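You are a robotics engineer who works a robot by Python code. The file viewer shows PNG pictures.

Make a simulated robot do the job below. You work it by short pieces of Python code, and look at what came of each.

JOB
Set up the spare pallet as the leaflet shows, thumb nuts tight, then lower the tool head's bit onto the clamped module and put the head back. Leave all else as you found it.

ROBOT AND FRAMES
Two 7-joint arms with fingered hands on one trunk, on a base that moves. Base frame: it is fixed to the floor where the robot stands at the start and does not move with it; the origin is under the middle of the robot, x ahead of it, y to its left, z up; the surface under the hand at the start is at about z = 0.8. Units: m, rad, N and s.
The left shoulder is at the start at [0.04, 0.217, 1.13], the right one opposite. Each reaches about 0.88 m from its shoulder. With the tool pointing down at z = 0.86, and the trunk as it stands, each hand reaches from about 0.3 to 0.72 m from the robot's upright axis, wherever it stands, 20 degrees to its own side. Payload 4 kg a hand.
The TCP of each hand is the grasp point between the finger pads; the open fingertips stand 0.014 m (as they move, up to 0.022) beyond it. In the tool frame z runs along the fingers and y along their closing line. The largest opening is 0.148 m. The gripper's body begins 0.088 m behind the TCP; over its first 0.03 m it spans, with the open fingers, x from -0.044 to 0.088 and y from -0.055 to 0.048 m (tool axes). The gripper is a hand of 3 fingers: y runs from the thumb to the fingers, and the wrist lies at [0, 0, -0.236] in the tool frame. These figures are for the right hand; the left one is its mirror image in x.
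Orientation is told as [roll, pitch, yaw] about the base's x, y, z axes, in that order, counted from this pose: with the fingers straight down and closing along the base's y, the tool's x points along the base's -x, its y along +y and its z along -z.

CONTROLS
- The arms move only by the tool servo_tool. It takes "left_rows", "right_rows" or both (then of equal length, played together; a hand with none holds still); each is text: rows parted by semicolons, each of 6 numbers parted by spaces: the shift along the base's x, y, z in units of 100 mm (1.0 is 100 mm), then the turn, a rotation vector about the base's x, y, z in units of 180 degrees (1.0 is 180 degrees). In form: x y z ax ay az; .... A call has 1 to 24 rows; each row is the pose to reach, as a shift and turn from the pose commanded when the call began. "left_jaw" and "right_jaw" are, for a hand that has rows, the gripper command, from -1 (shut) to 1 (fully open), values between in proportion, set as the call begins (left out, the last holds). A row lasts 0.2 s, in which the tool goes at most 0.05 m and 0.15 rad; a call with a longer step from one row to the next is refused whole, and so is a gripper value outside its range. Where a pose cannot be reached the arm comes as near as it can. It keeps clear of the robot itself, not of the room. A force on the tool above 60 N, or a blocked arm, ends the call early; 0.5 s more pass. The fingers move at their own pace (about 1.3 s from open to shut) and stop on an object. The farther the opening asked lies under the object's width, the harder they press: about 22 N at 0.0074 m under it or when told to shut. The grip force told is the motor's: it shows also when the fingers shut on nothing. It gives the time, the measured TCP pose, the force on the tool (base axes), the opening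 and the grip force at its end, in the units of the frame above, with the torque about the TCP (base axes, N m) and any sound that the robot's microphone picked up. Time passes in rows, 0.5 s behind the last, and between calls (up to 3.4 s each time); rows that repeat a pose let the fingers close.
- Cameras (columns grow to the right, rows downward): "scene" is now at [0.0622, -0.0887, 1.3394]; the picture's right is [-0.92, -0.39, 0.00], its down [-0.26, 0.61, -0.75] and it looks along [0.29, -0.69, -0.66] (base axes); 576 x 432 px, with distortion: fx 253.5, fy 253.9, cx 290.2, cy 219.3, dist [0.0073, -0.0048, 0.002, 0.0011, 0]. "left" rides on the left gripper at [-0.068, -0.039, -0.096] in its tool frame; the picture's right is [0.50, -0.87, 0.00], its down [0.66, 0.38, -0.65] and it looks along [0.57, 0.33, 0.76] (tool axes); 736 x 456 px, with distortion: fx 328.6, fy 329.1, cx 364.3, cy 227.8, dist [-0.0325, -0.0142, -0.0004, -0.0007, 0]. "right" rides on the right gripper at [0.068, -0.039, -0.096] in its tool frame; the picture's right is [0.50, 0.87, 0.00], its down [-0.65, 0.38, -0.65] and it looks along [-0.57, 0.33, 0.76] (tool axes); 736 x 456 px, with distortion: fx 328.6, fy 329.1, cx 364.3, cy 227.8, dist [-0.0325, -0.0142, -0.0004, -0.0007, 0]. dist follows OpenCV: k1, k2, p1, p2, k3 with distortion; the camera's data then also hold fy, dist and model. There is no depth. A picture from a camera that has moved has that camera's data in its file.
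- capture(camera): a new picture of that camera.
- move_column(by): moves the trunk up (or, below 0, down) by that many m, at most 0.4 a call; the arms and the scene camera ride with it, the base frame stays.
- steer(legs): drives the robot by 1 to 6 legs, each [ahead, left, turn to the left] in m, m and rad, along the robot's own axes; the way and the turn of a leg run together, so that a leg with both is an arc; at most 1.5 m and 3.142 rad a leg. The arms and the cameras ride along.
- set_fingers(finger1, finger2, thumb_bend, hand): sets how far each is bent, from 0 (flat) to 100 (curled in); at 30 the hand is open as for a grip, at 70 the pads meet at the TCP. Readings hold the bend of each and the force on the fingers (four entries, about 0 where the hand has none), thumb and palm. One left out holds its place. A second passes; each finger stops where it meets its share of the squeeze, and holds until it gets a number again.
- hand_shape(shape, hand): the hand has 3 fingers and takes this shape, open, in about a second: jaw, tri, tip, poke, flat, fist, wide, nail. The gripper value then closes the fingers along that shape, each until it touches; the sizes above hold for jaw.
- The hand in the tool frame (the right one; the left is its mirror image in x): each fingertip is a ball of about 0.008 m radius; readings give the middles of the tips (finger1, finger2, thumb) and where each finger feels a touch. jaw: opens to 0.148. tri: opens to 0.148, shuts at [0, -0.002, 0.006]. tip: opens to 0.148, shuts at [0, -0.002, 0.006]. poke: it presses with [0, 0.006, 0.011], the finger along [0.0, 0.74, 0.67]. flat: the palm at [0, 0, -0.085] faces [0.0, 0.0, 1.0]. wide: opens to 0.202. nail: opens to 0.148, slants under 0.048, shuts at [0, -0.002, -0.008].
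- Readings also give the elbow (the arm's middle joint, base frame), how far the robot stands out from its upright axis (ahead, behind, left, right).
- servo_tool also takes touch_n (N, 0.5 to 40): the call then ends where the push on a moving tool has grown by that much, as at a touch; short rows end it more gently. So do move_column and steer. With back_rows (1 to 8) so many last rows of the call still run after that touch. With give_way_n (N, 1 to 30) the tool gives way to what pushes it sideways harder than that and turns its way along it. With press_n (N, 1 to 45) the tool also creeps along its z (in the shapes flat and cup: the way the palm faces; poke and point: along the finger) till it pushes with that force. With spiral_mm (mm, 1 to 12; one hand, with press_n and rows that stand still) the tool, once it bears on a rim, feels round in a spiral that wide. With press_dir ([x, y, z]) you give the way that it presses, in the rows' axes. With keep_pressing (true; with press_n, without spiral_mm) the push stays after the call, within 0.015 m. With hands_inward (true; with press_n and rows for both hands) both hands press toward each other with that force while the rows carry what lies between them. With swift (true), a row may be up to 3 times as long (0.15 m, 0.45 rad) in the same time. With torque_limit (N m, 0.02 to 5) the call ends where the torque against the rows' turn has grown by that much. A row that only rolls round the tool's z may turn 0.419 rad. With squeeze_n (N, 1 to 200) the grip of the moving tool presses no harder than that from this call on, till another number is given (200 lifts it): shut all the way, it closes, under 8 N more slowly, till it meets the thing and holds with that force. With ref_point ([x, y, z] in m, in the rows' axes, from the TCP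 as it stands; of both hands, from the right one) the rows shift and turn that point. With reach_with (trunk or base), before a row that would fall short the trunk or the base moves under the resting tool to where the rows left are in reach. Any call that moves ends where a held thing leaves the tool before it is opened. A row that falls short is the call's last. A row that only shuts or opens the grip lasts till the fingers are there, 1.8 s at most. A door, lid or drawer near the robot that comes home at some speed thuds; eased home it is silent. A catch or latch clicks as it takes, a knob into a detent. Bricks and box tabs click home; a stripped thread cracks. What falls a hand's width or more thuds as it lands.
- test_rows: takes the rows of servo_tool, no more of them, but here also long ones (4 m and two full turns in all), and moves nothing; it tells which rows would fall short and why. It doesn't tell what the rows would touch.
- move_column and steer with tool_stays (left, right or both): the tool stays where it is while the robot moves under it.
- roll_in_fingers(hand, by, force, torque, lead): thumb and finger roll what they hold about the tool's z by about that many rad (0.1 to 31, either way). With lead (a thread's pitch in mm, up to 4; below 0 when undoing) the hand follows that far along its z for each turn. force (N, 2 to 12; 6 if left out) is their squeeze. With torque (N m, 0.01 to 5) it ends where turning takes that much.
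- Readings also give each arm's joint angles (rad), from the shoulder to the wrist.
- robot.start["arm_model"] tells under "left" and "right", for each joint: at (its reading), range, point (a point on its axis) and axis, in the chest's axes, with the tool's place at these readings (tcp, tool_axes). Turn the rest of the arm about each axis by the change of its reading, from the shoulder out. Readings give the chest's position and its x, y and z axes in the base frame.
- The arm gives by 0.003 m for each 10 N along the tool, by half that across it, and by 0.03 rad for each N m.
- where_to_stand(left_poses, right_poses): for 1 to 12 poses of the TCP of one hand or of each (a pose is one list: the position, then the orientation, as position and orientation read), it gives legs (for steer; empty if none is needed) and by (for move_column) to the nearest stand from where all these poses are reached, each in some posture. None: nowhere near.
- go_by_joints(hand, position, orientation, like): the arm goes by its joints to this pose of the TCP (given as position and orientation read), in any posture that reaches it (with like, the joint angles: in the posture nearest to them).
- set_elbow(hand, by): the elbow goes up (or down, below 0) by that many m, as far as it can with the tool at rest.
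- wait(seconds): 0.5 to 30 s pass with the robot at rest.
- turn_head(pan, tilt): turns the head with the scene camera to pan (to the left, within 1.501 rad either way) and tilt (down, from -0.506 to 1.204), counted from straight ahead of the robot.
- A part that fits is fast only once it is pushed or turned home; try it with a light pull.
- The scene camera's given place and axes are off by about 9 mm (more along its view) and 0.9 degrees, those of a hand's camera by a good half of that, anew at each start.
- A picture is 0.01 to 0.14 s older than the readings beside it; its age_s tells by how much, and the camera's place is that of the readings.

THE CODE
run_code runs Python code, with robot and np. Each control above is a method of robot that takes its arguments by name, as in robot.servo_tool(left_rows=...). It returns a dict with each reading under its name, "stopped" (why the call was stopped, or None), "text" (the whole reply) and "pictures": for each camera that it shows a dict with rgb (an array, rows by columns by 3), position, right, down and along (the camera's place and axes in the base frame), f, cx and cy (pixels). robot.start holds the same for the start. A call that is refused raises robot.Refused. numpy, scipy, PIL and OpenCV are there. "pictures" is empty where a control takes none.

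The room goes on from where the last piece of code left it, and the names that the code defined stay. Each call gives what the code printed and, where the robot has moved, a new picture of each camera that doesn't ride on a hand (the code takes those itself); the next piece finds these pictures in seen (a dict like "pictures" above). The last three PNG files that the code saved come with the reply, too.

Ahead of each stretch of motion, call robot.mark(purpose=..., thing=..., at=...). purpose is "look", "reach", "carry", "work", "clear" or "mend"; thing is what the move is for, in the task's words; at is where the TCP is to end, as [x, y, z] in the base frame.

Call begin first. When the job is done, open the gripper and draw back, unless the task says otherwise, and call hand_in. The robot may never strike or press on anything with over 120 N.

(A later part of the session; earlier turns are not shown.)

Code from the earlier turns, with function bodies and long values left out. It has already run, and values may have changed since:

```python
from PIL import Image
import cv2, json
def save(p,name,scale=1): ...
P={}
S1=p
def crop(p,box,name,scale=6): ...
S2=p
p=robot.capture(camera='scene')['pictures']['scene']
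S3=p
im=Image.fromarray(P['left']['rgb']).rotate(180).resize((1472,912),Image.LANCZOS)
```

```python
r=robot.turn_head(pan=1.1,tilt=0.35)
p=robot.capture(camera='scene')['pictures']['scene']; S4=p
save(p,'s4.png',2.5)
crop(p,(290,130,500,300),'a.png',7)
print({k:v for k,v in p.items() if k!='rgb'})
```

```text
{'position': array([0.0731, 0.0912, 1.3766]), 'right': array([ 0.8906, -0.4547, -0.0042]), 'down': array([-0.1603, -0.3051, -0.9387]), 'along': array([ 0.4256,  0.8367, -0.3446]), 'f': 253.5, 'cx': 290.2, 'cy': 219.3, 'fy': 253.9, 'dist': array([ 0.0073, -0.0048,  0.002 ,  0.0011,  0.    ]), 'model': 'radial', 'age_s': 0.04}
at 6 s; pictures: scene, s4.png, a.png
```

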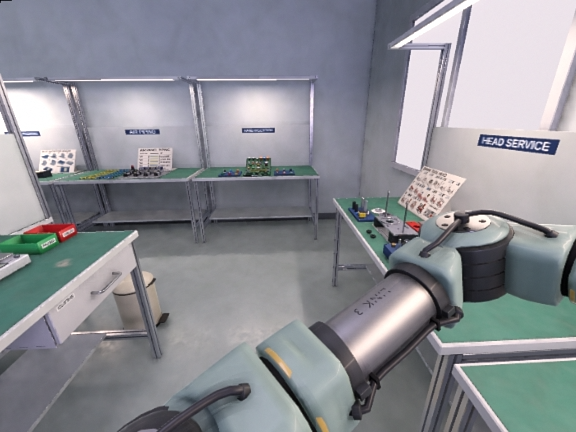

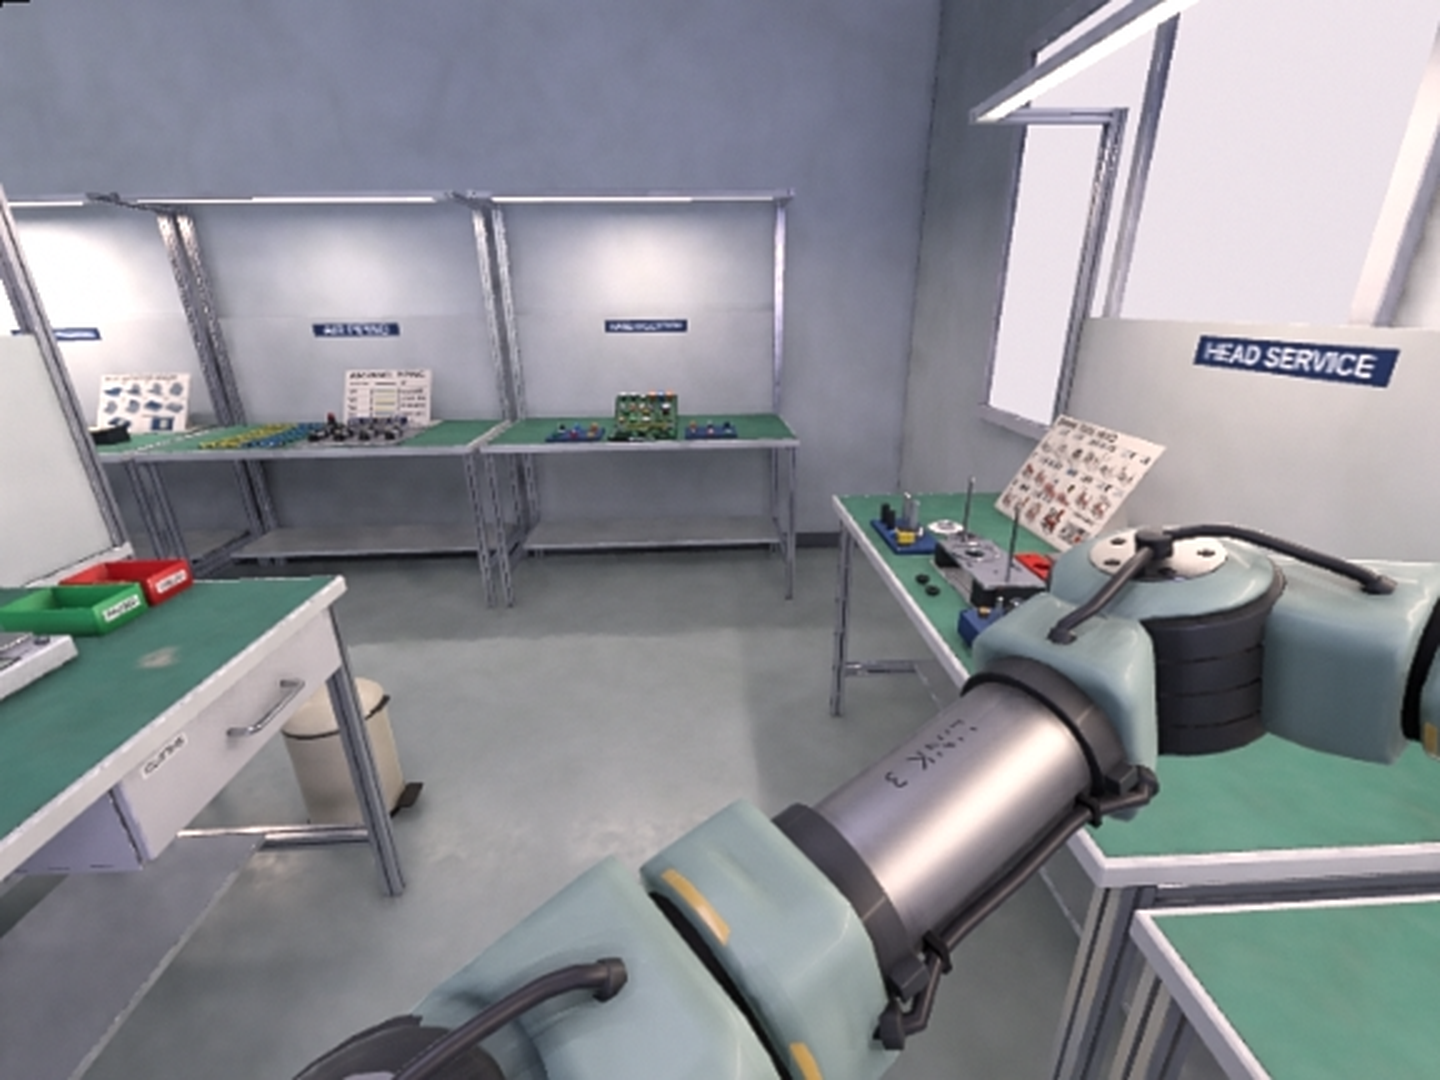

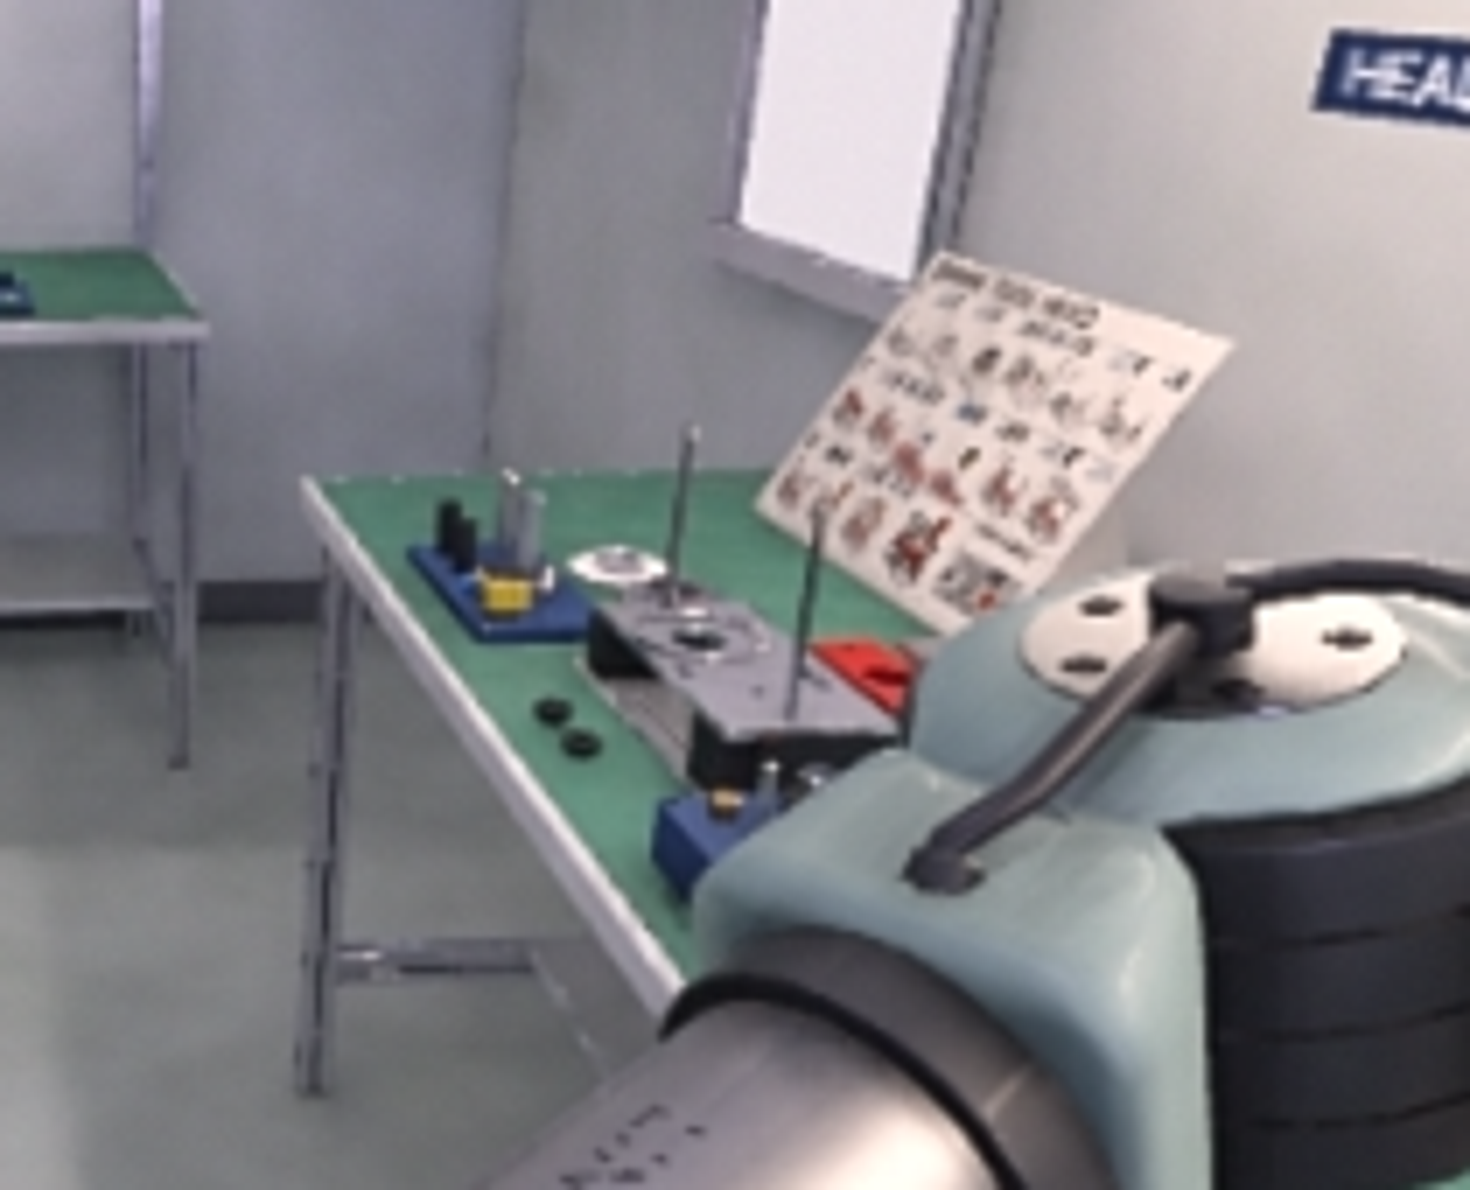

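```python
from scipy.spatial.transform import Rotation as Rot
def K_of(p): return np.array([[p['f'],0,p['cx']],[0,p['fy'],p['cy']],[0,0,1.]])
def Rc(p):
    M=np.array([p['right'],p['down'],p['along']],float)
    U,_,Vt=np.linalg.svd(M); return U@Vt
def proj(p,X):
    X=np.atleast_2d(np.asarray(X,float)); c=(X-p['position'])@Rc(p).T
    x=c[:,0]/c[:,2]; y=c[:,1]/c[:,2]; k1,k2,p1,p2,k3=p['dist']; r2=x*x+y*y
    rad=1+k1*r2+k2*r2*r2+k3*r2**3
    xd=x*rad+2*p1*x*y+p2*(r2+2*x*x); yd=y*rad+p1*(r2+2*y*y)+2*p2*x*y
    uv=np.stack([p['f']*xd+p['cx'],p['fy']*yd+p['cy']],1)
    uv[(c[:,2]<=0.001)|(r2>3.0)]=-1e4
    return uv
def ray(p,uv):
    n=cv2.undistortPointsIter(np.array([[uv]],float),K_of(p),np.array(p['dist'],float),None,None,(3,50,1e-9))[0,0]
    d=np.array([n[0],n[1],1.])@Rc(p); return d/np.linalg.norm(d)
def onz(p,uv,z):
    d=ray(p,uv); return p['position']+d*(z-p['position'][2])/d[2]
def tri(obs):
    A=np.zeros((3,3)); b=np.zeros(3)
    for p,uv in obs:
        d=ray(p,uv); M=np.eye(3)-np.outer(d,d); A+=M; b+=M@p['position']
    X=np.linalg.solve(A,b)
    return X,[np.round(proj(p,X)[0]-uv,1) for p,uv in obs]
np.set_printoptions(precision=4,suppress=True,linewidth=160)
for uv in [(4,344),(575,274),(286,309)]:
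    print(uv,onz(S1,uv,0.8))
print('pallet',[onz(S1,uv,0.82) for uv in [(257,231),(259,283),(372,270),(350,224)]])
print(tri([(S1,(259,283.5)),(P['scene'],(122,314)),(P['right'],(480,326))]))
print(tri([(S1,(372,270)),(P['scene'],(238,243)),(P['right'],(276,101))]))
print(tri([(S1,(302.5,236)),(P['scene'],(154,242)),(P['right'],(324,354))]))
```

```text
(4, 344) [0.6645 0.3329 0.8   ]
(575, 274) [ 0.0969 -0.9689  0.8   ]
(286, 309) [ 0.4178 -0.2312  0.8   ]
pallet [array([ 0.6975, -0.2891,  0.82  ]), array([ 0.507 , -0.2038,  0.82  ]), array([ 0.3872, -0.4837,  0.82  ]), array([ 0.5687, -0.5692,  0.82  ])]
(array([ 0.4929, -0.1985,  0.8313]), [array([0.2, 1.4]), array([1.3, 1. ]), array([-2.9,  5.8])])
(array([ 0.371, -0.464,  0.843]), [array([0.9, 1.1]), array([1. , 0.4]), array([-2.7, 11.6])])
(array([ 0.5375, -0.3545,  0.8826]), [array([-0.5,  1.5]), array([1.2, 0.6]), array([-4.5,  6.9])])
at 6 s; pictures: none, as the robot has not moved
```

```python
TH=-0.411
def B2W(u,v,z=0,th=None):
    th=TH if th is None else th
    return np.array([u*np.cos(th)-v*np.sin(th),u*np.sin(th)+v*np.cos(th),z])
def W2B(X,th=None):
    th=TH if th is None else th
    X=np.asarray(X,float)
    return np.array([X[0]*np.cos(th)+X[1]*np.sin(th),-X[0]*np.sin(th)+X[1]*np.cos(th),X[2] if len(X)>2 else 0])
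def ortho(p,z,u0,u1,v0,v1,res,grid=0.05,name=None,lab=True):
    us=np.arange(u1,u0,-res); vs=np.arange(v1,v0,-res)
    V,U=np.meshgrid(vs,us)
    X=np.stack([U*np.cos(TH)-V*np.sin(TH),U*np.sin(TH)+V*np.cos(TH),np.full(U.shape,z)],-1).reshape(-1,3)
    uv=proj(p,X).reshape(U.shape+(2,)).astype(np.float32)
    im=cv2.remap(p['rgb'],uv[...,0],uv[...,1],cv2.INTER_CUBIC)
    im=np.ascontiguousarray(im)
    if grid:
        for u in np.arange(np.ceil(u0/grid)*grid,u1,grid):
            y=int(round((u1-u)/res)); cv2.line(im,(0,y),(12,y),(255,255,0),1); cv2.putText(im,'%.3f'%u,(14,y+4),0,0.4,(255,255,0),1)
            for v in np.arange(np.ceil(v0/grid)*grid,v1,grid):
                x=int(round((v1-v)/res)); cv2.drawMarker(im,(x,y),(255,255,0),cv2.MARKER_CROSS,5,1)
        for v in np.arange(np.ceil(v0/grid)*grid,v1,grid):
            x=int(round((v1-v)/res)); cv2.line(im,(x,0),(x,12),(255,255,0),1); cv2.putText(im,'%.3f'%v,(x-20,24),0,0.4,(255,255,0),1)
    if name: Image.fromarray(im).save(name)
    return im
a=ortho(S1,0.8,0.4,1.2,-1.0,0.7,0.0012,0.1,'a.png')
a=ortho(S2,0.8,0.4,1.2,-1.0,0.7,0.0012,0.1,'b.png')
a=ortho(P['scene'],0.8,0.4,1.2,-1.0,0.7,0.0012,0.1,'c.png')
```

```text
at 6 s; pictures: a.png, b.png, c.png
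```

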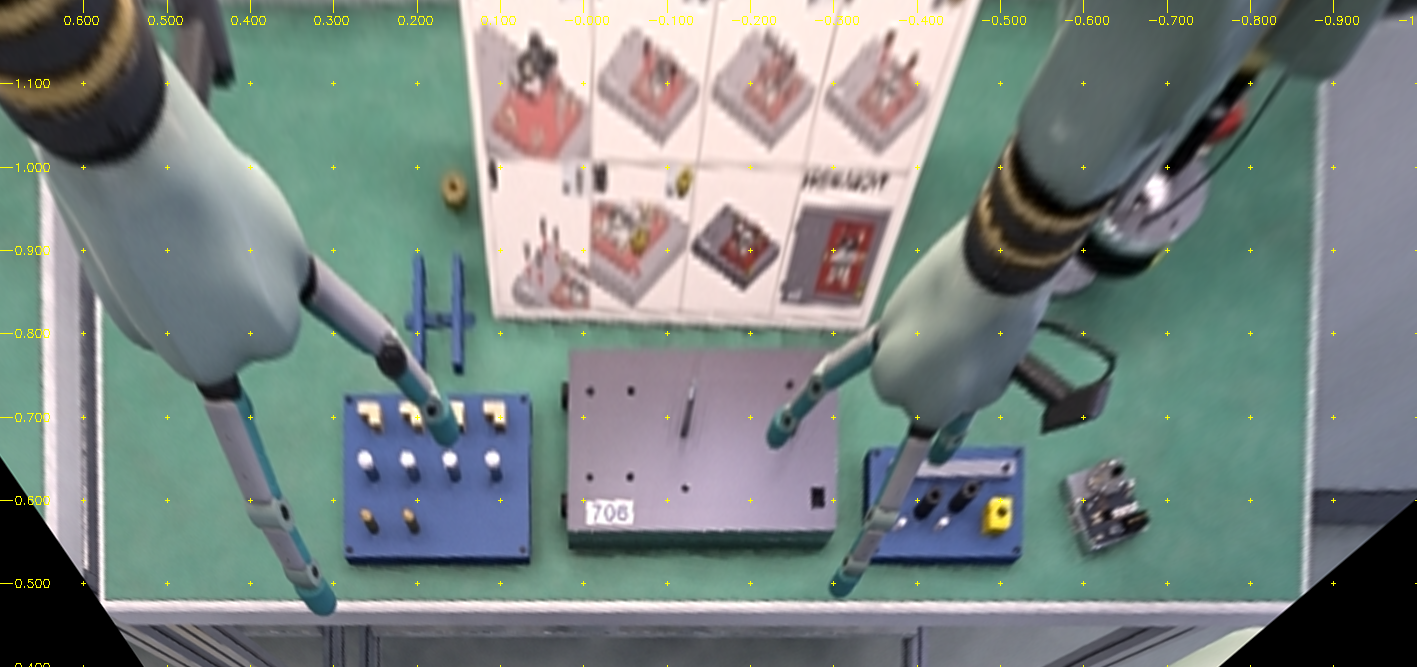

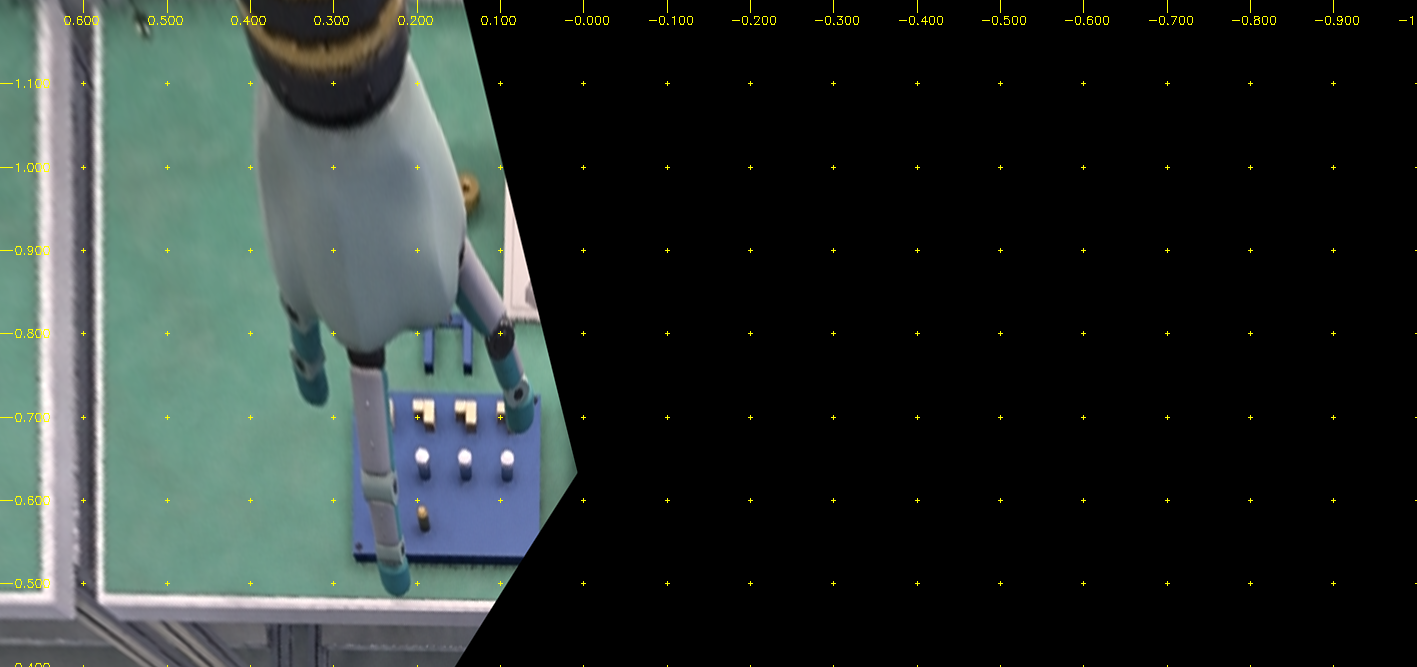

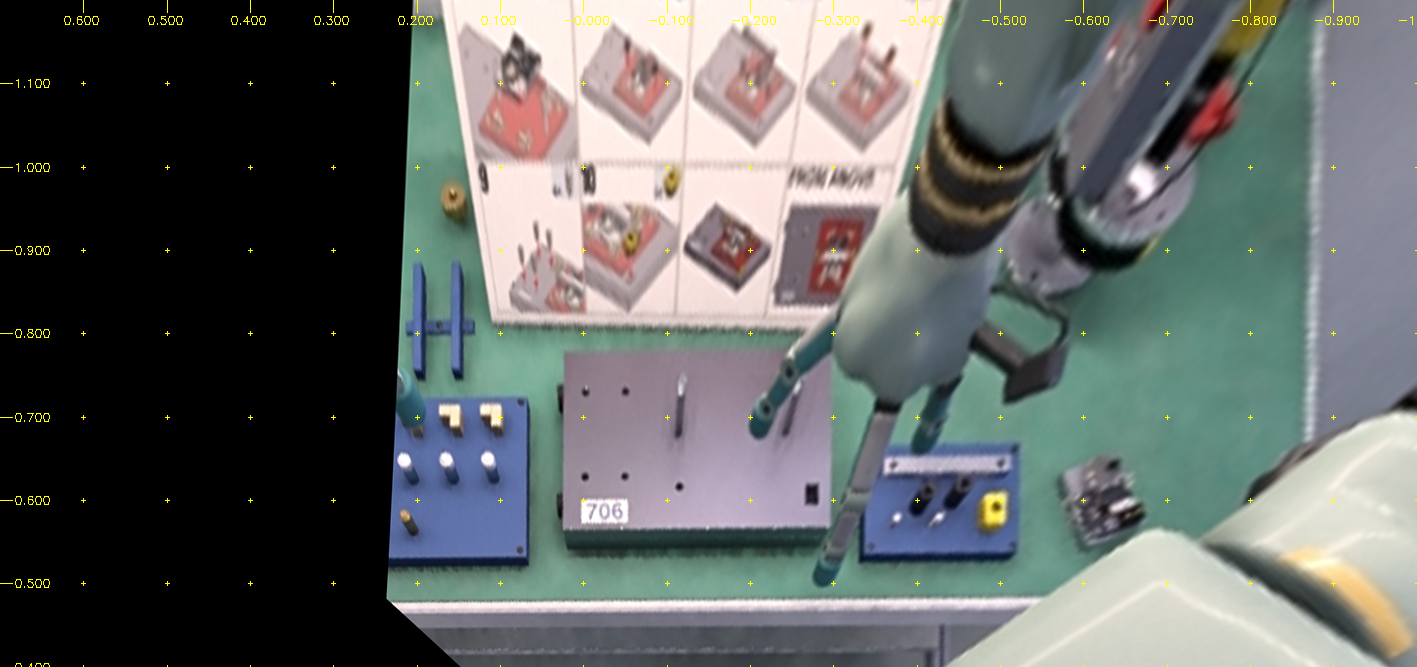

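```python
crop(S3,(170,130,450,200),'a.png',5)
crop(S3,(0,170,280,340),'b.png',5)
crop(S2,(280,190,576,432),'c.png',4.5)
```

```text
at 6 s; pictures: a.png, b.png, c.png
```

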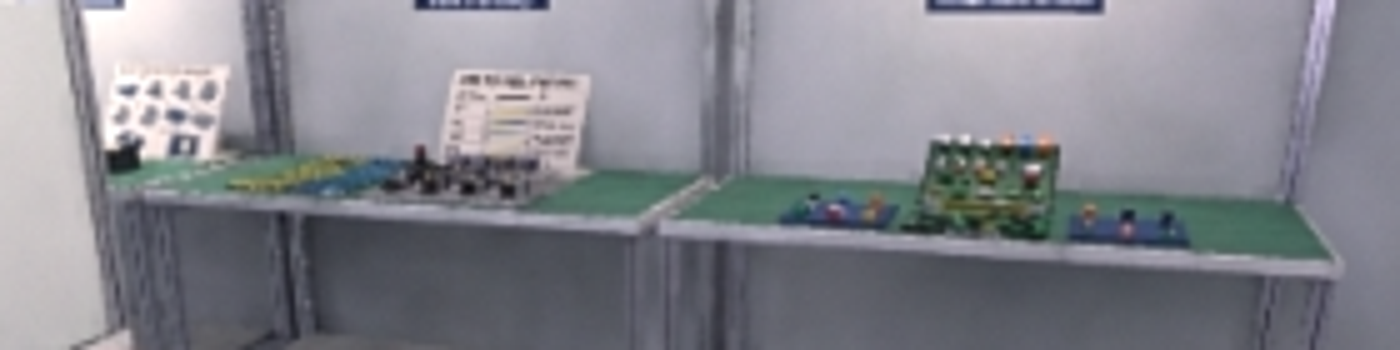

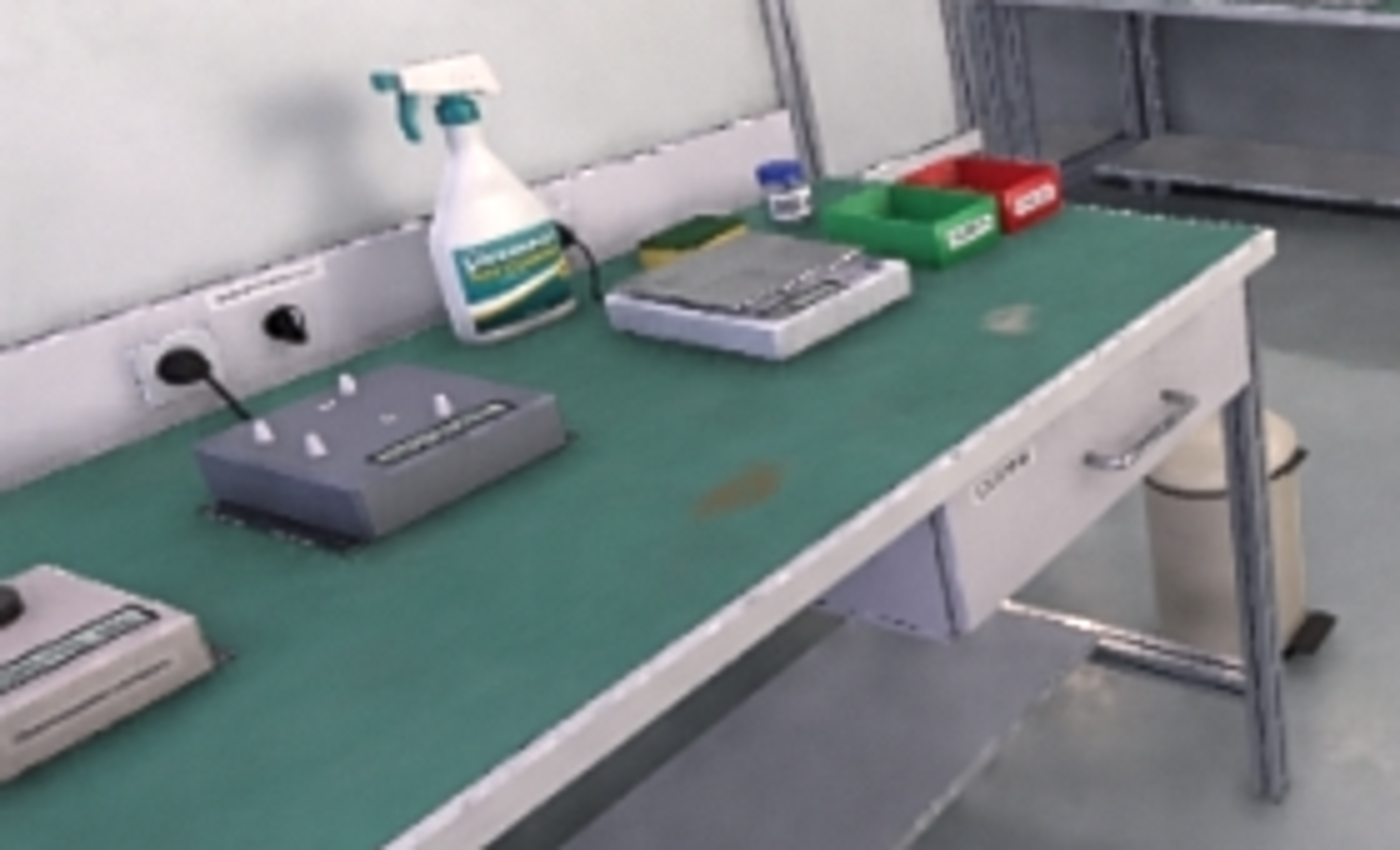

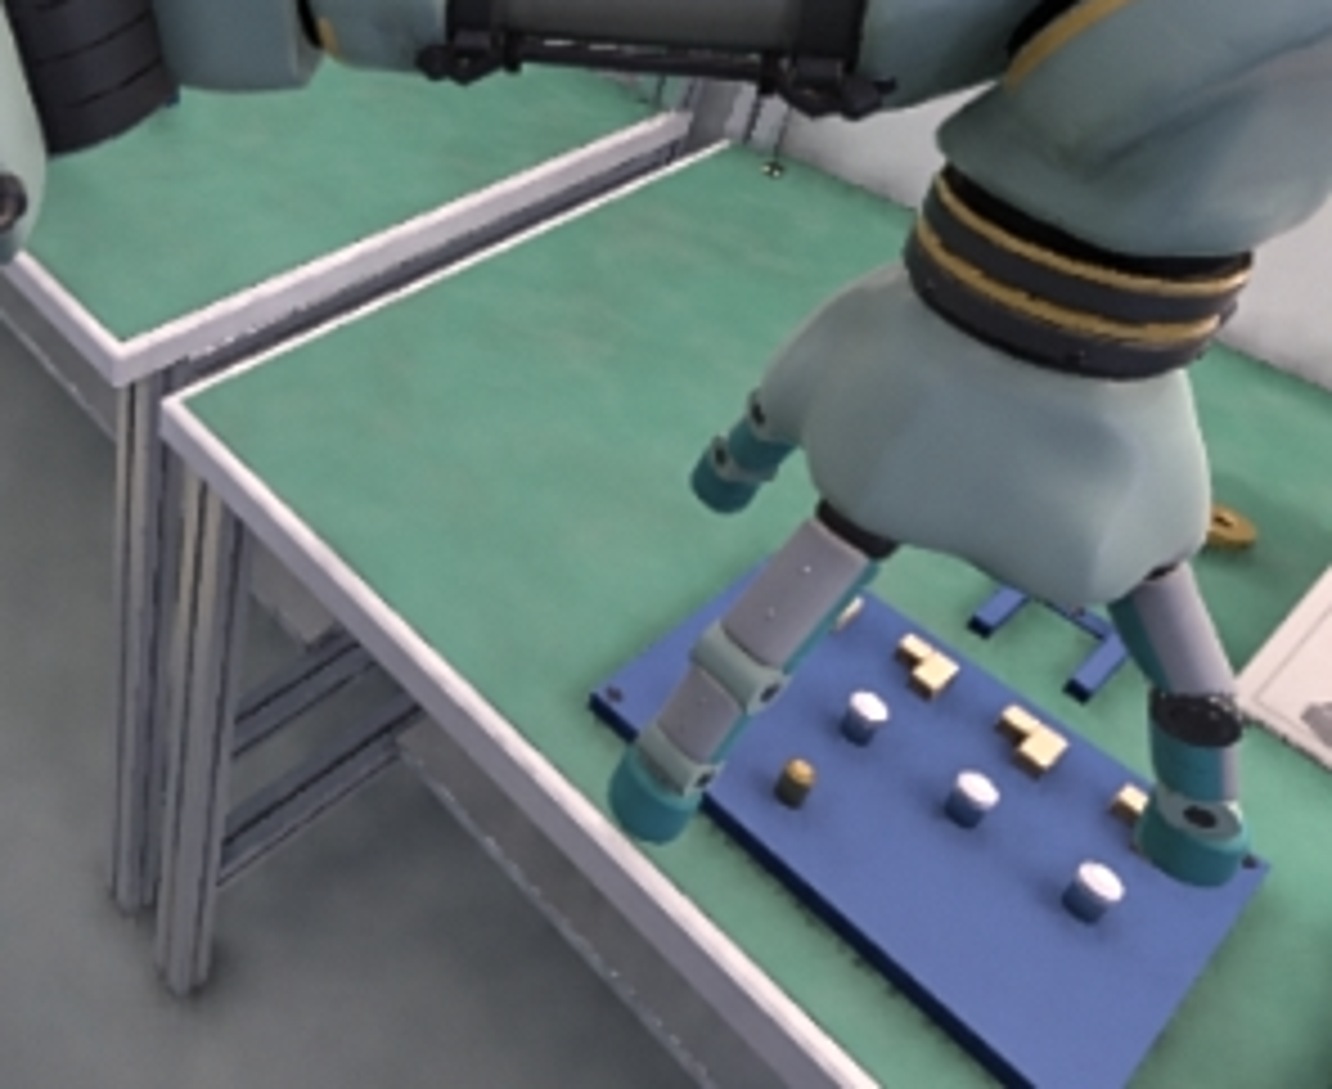

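```python
last=r
def leg_to(x,y,th,cur=None):
    cx,cy,ch=(cur if cur is not None else last['robot x, y, heading'])
    d=np.array([x-cx,y-cy]); d=np.array([[np.cos(ch),np.sin(ch)],[-np.sin(ch),np.cos(ch)]])@d
    t=(th-ch+np.pi)%(2*np.pi)-np.pi
    if abs(t)>1e-4:
        V=np.array([[np.sin(t),-(1-np.cos(t))],[1-np.cos(t),np.sin(t)]])/t
        d=np.linalg.solve(V,d)
    return [float(d[0]),float(d[1]),float(t)]
T=B2W(0.17,-0.13)
lg=leg_to(T[0],T[1],TH); print(T,lg)
robot.mark(purpose="look", thing="leaflet and pallet bench", at=list(map(float,B2W(0.525,-0.546,0.924))))
r=robot.steer(legs=[lg]); last=r
print(r['text'])
p=robot.capture(camera='scene')['pictures']['scene']; S5=p
save(p,'s5.png',2.5)
```

```text
[ 0.1039 -0.1871  0.    ] [0.13941339068549957, -0.15893990227100915, -0.4119999999999999]
clock: 8.5
left_position: [0.514, -0.38, 1.0191]
left_orientation: [0.0, 0.004, -0.417]
left_force: [0.6, -0.1, -0.1]
left_moment: [0.01, 0.01, -0.02]
left_gripper_width: 0.1478
left_grip_force: 0.0
left_shape: jaw
left_bend: [30.0, 30.0, 30.0]
left_finger forces: [0.0, 0.1, 0.0, 0.0, 0.0, 0.0]
left_fingertips: [[-0.0708, 0.0412, 0.0073], [0.0707, 0.0414, 0.0059], [0.0001, -0.0821, 0.0065]]
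left_joint angles: [1.794, 0.204, -1.461, 1.656, -2.059, 2.105, -0.81]
left_elbow: [0.5728, -0.1089, 1.2137]
right_position: [0.2596, -0.7094, 0.923]
right_orientation: [0.002, 0.002, -0.419]
right_force: [0.2, -0.1, -0.1]
right_moment: [0.01, 0.0, -0.03]
right_gripper_width: 0.1479
right_grip_force: 0.0
right_shape: jaw
right_bend: [30.0, 30.0, 30.0]
right_finger forces: [0.1, 0.0, 0.0, 0.1, 0.0, 0.0]
right_fingertips: [[0.0708, 0.0402, 0.0058], [-0.0703, 0.0402, 0.0061], [-0.0002, -0.0815, 0.0063]]
right_joint angles: [-0.38, 1.991, 0.187, 2.142, -1.744, 1.393, 1.82]
right_elbow: [-0.0018, -0.7354, 1.2607]
trunk travel left (down, up): [-0.3, 0.206]
robot x, y, heading: [0.105, -0.1861, -0.417]
stands out: [0.547, 0.276, 0.318, 0.629]
chest position: [0.1075, -0.188, 1.1284]
chest axes: [[0.9133, -0.4072, -0.0035], [0.4072, 0.9133, 0.0011], [0.0027, -0.0024, 1.0]]
head pan, tilt: [1.098, 0.351]
at 9 s; pictures: scene, s5.png
```

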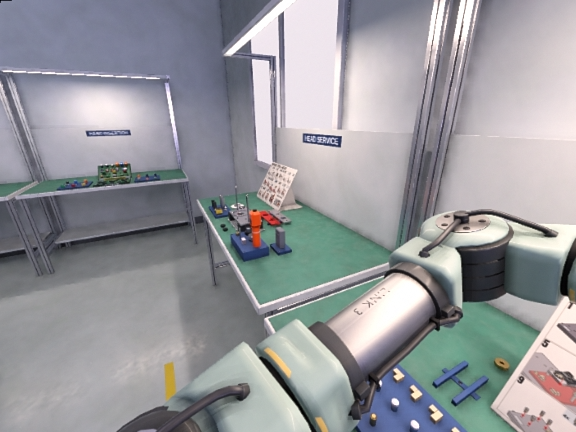

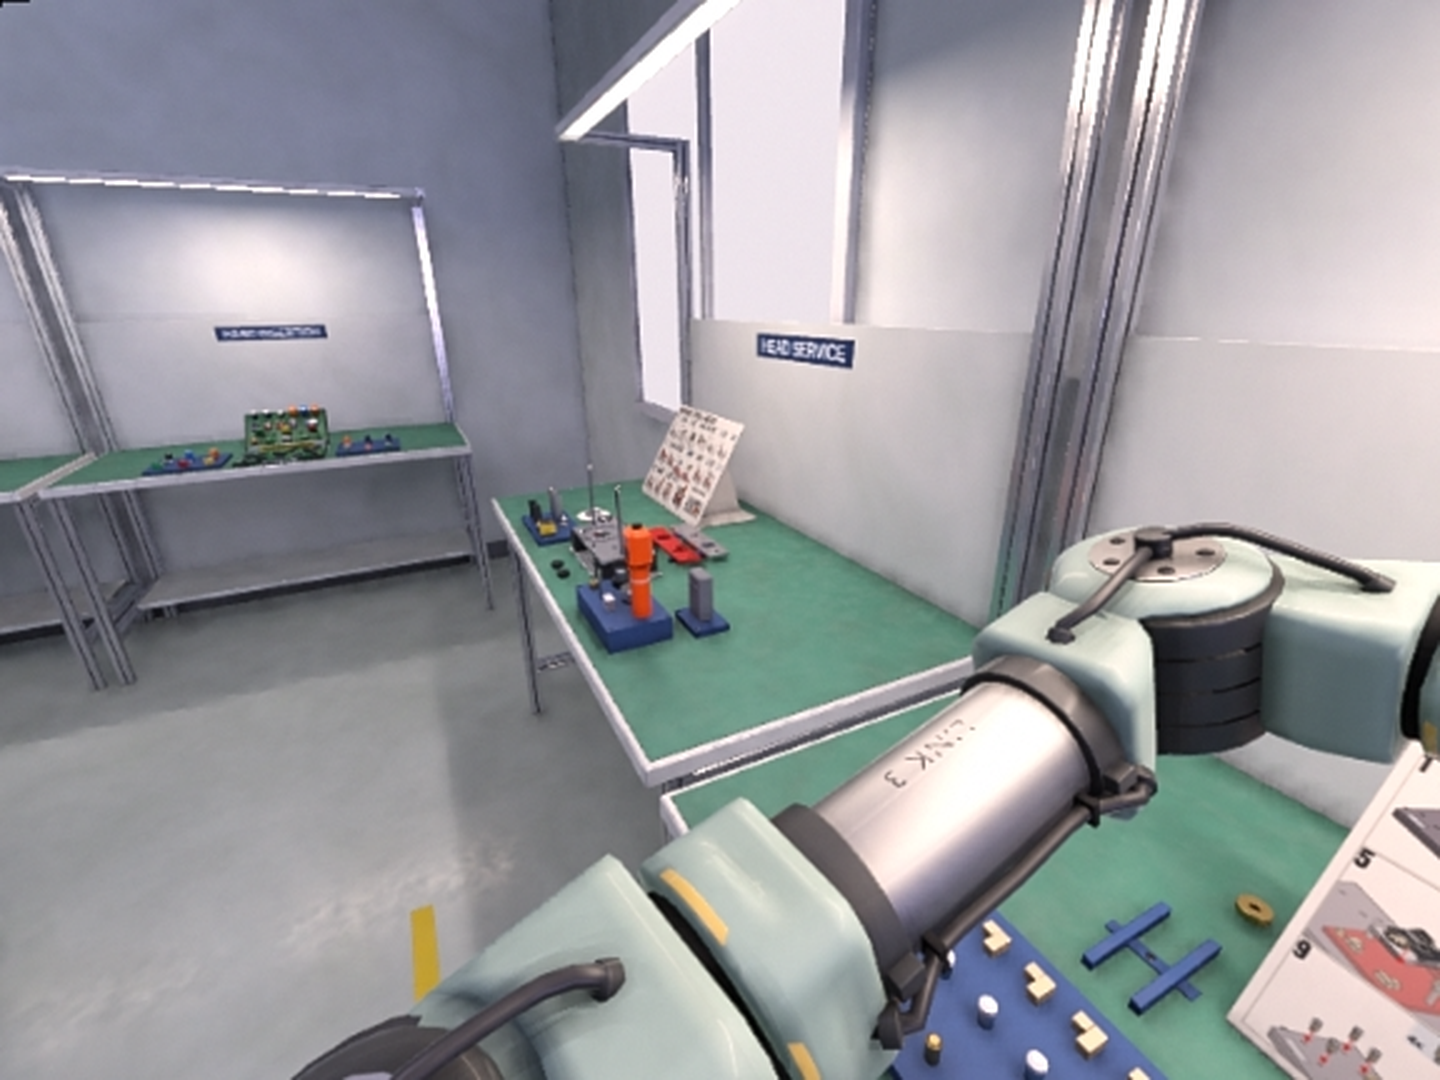

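```python
r=robot.turn_head(pan=-0.35,tilt=0.7); last=r
p=robot.capture(camera='scene')['pictures']['scene']; S6=p
save(p,'s6.png',2.5)
R6=robot.capture(camera='right')['pictures']['right']
L6=robot.capture(camera='left')['pictures']['left']
def saver(p,name,scale=2):
    im=Image.fromarray(p['rgb']).rotate(180); im=im.resize((int(im.width*scale),int(im.height*scale)),Image.LANCZOS); im.save(name)
save(R6,'r.png',2); save(L6,'l.png',2)
```

```text
at 10 s; pictures: scene, s6.png, r.png, l.png
```

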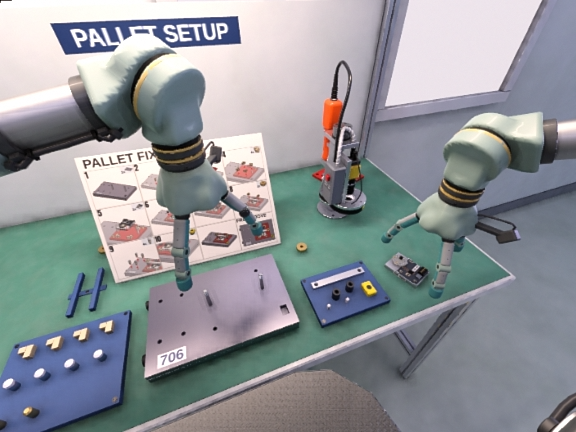

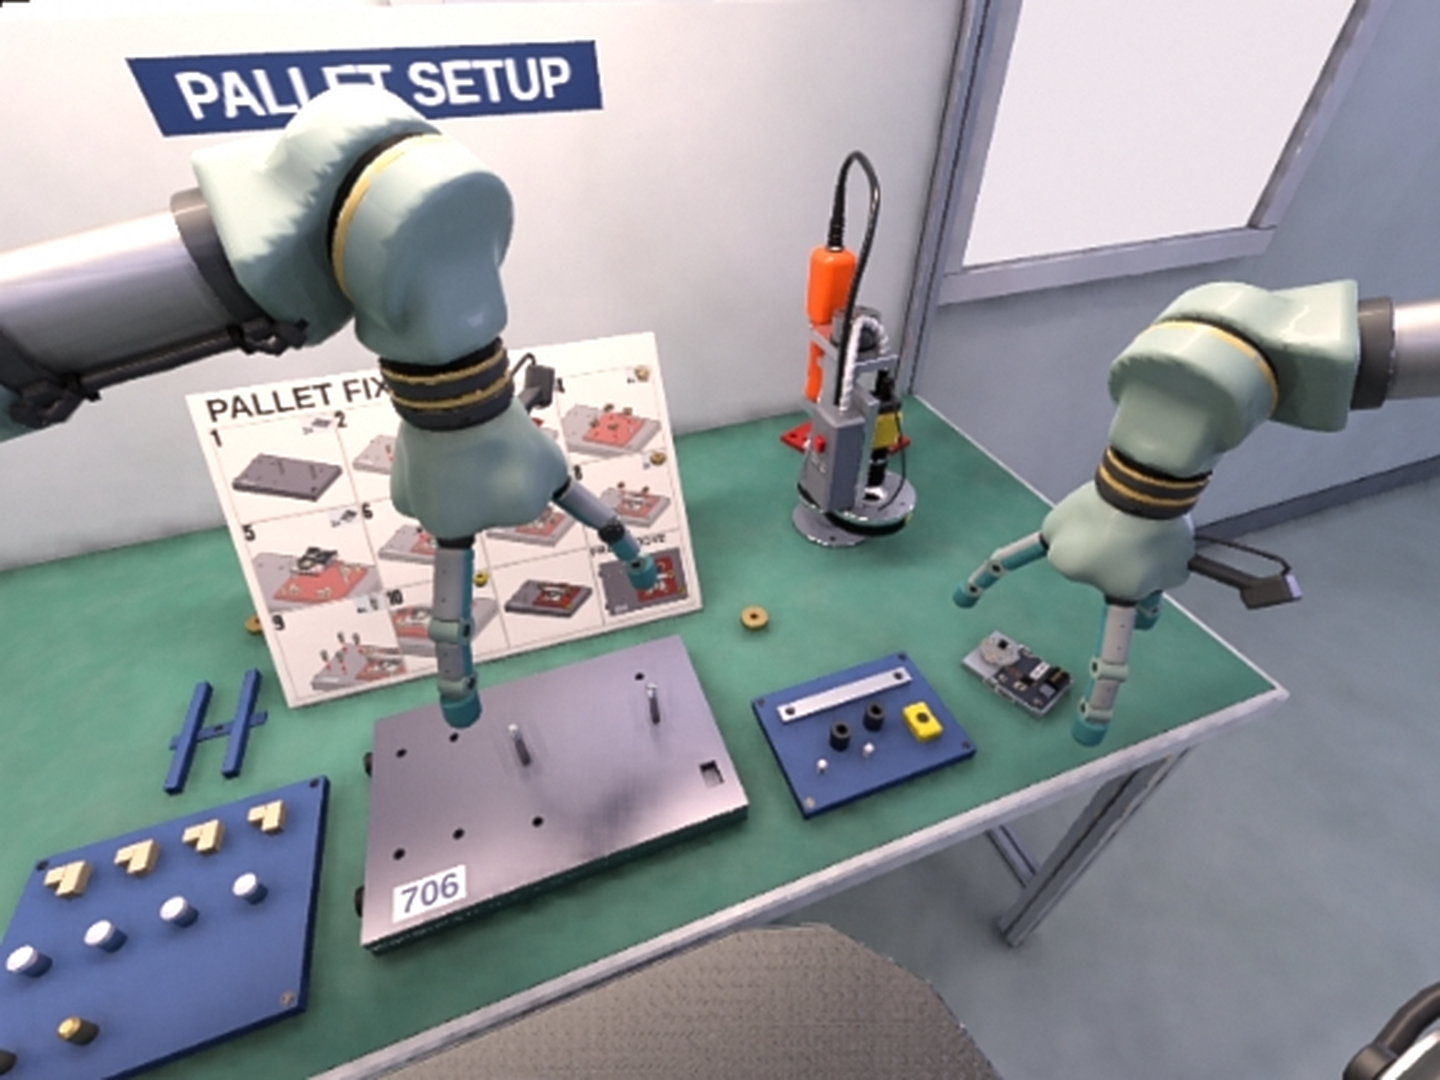

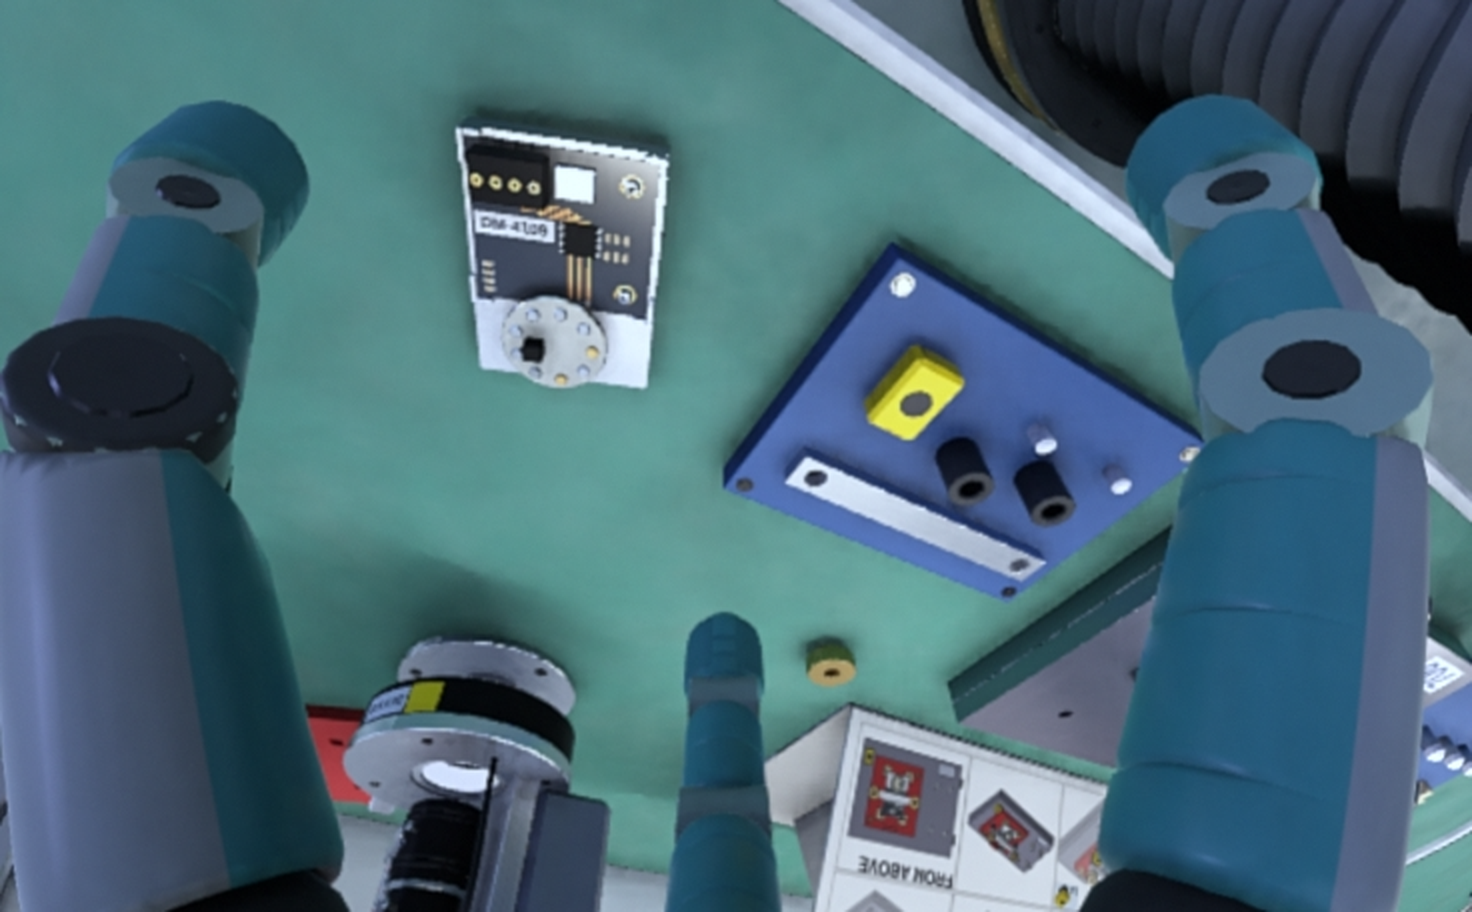

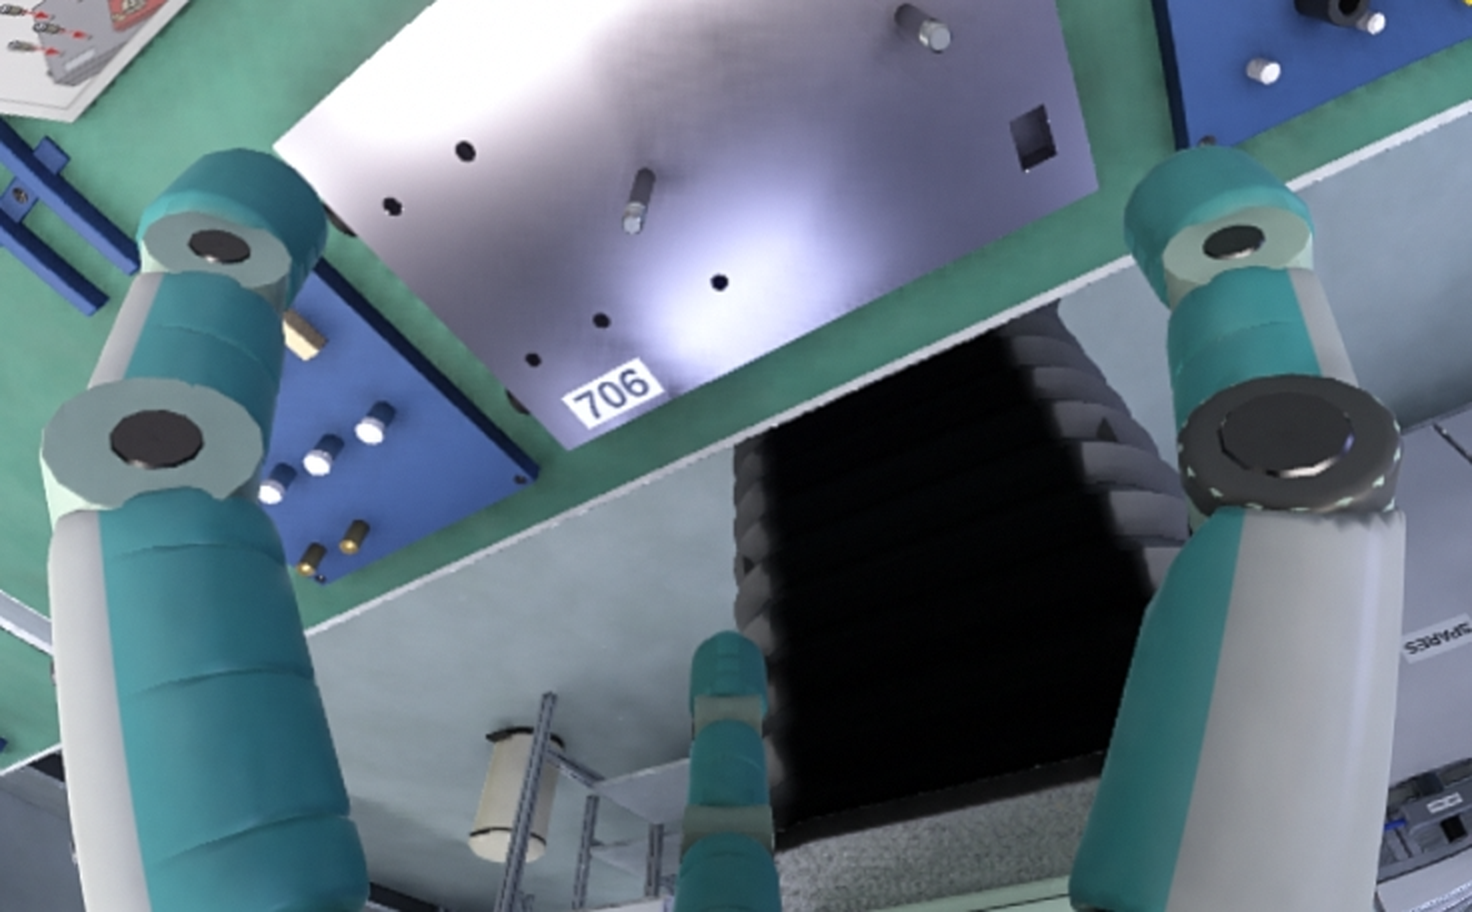

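```python
crop(S6,(290,50,400,230),'a.png',7)
a=ortho(S6,0.8,0.4,1.3,-1.0,0.4,0.001,0.1,'b.png')
a=ortho(R6,0.8,0.4,1.3,-1.0,0.0,0.0009,0.1,'c.png')
```

```text
at 10 s; pictures: a.png, b.png, c.png
```

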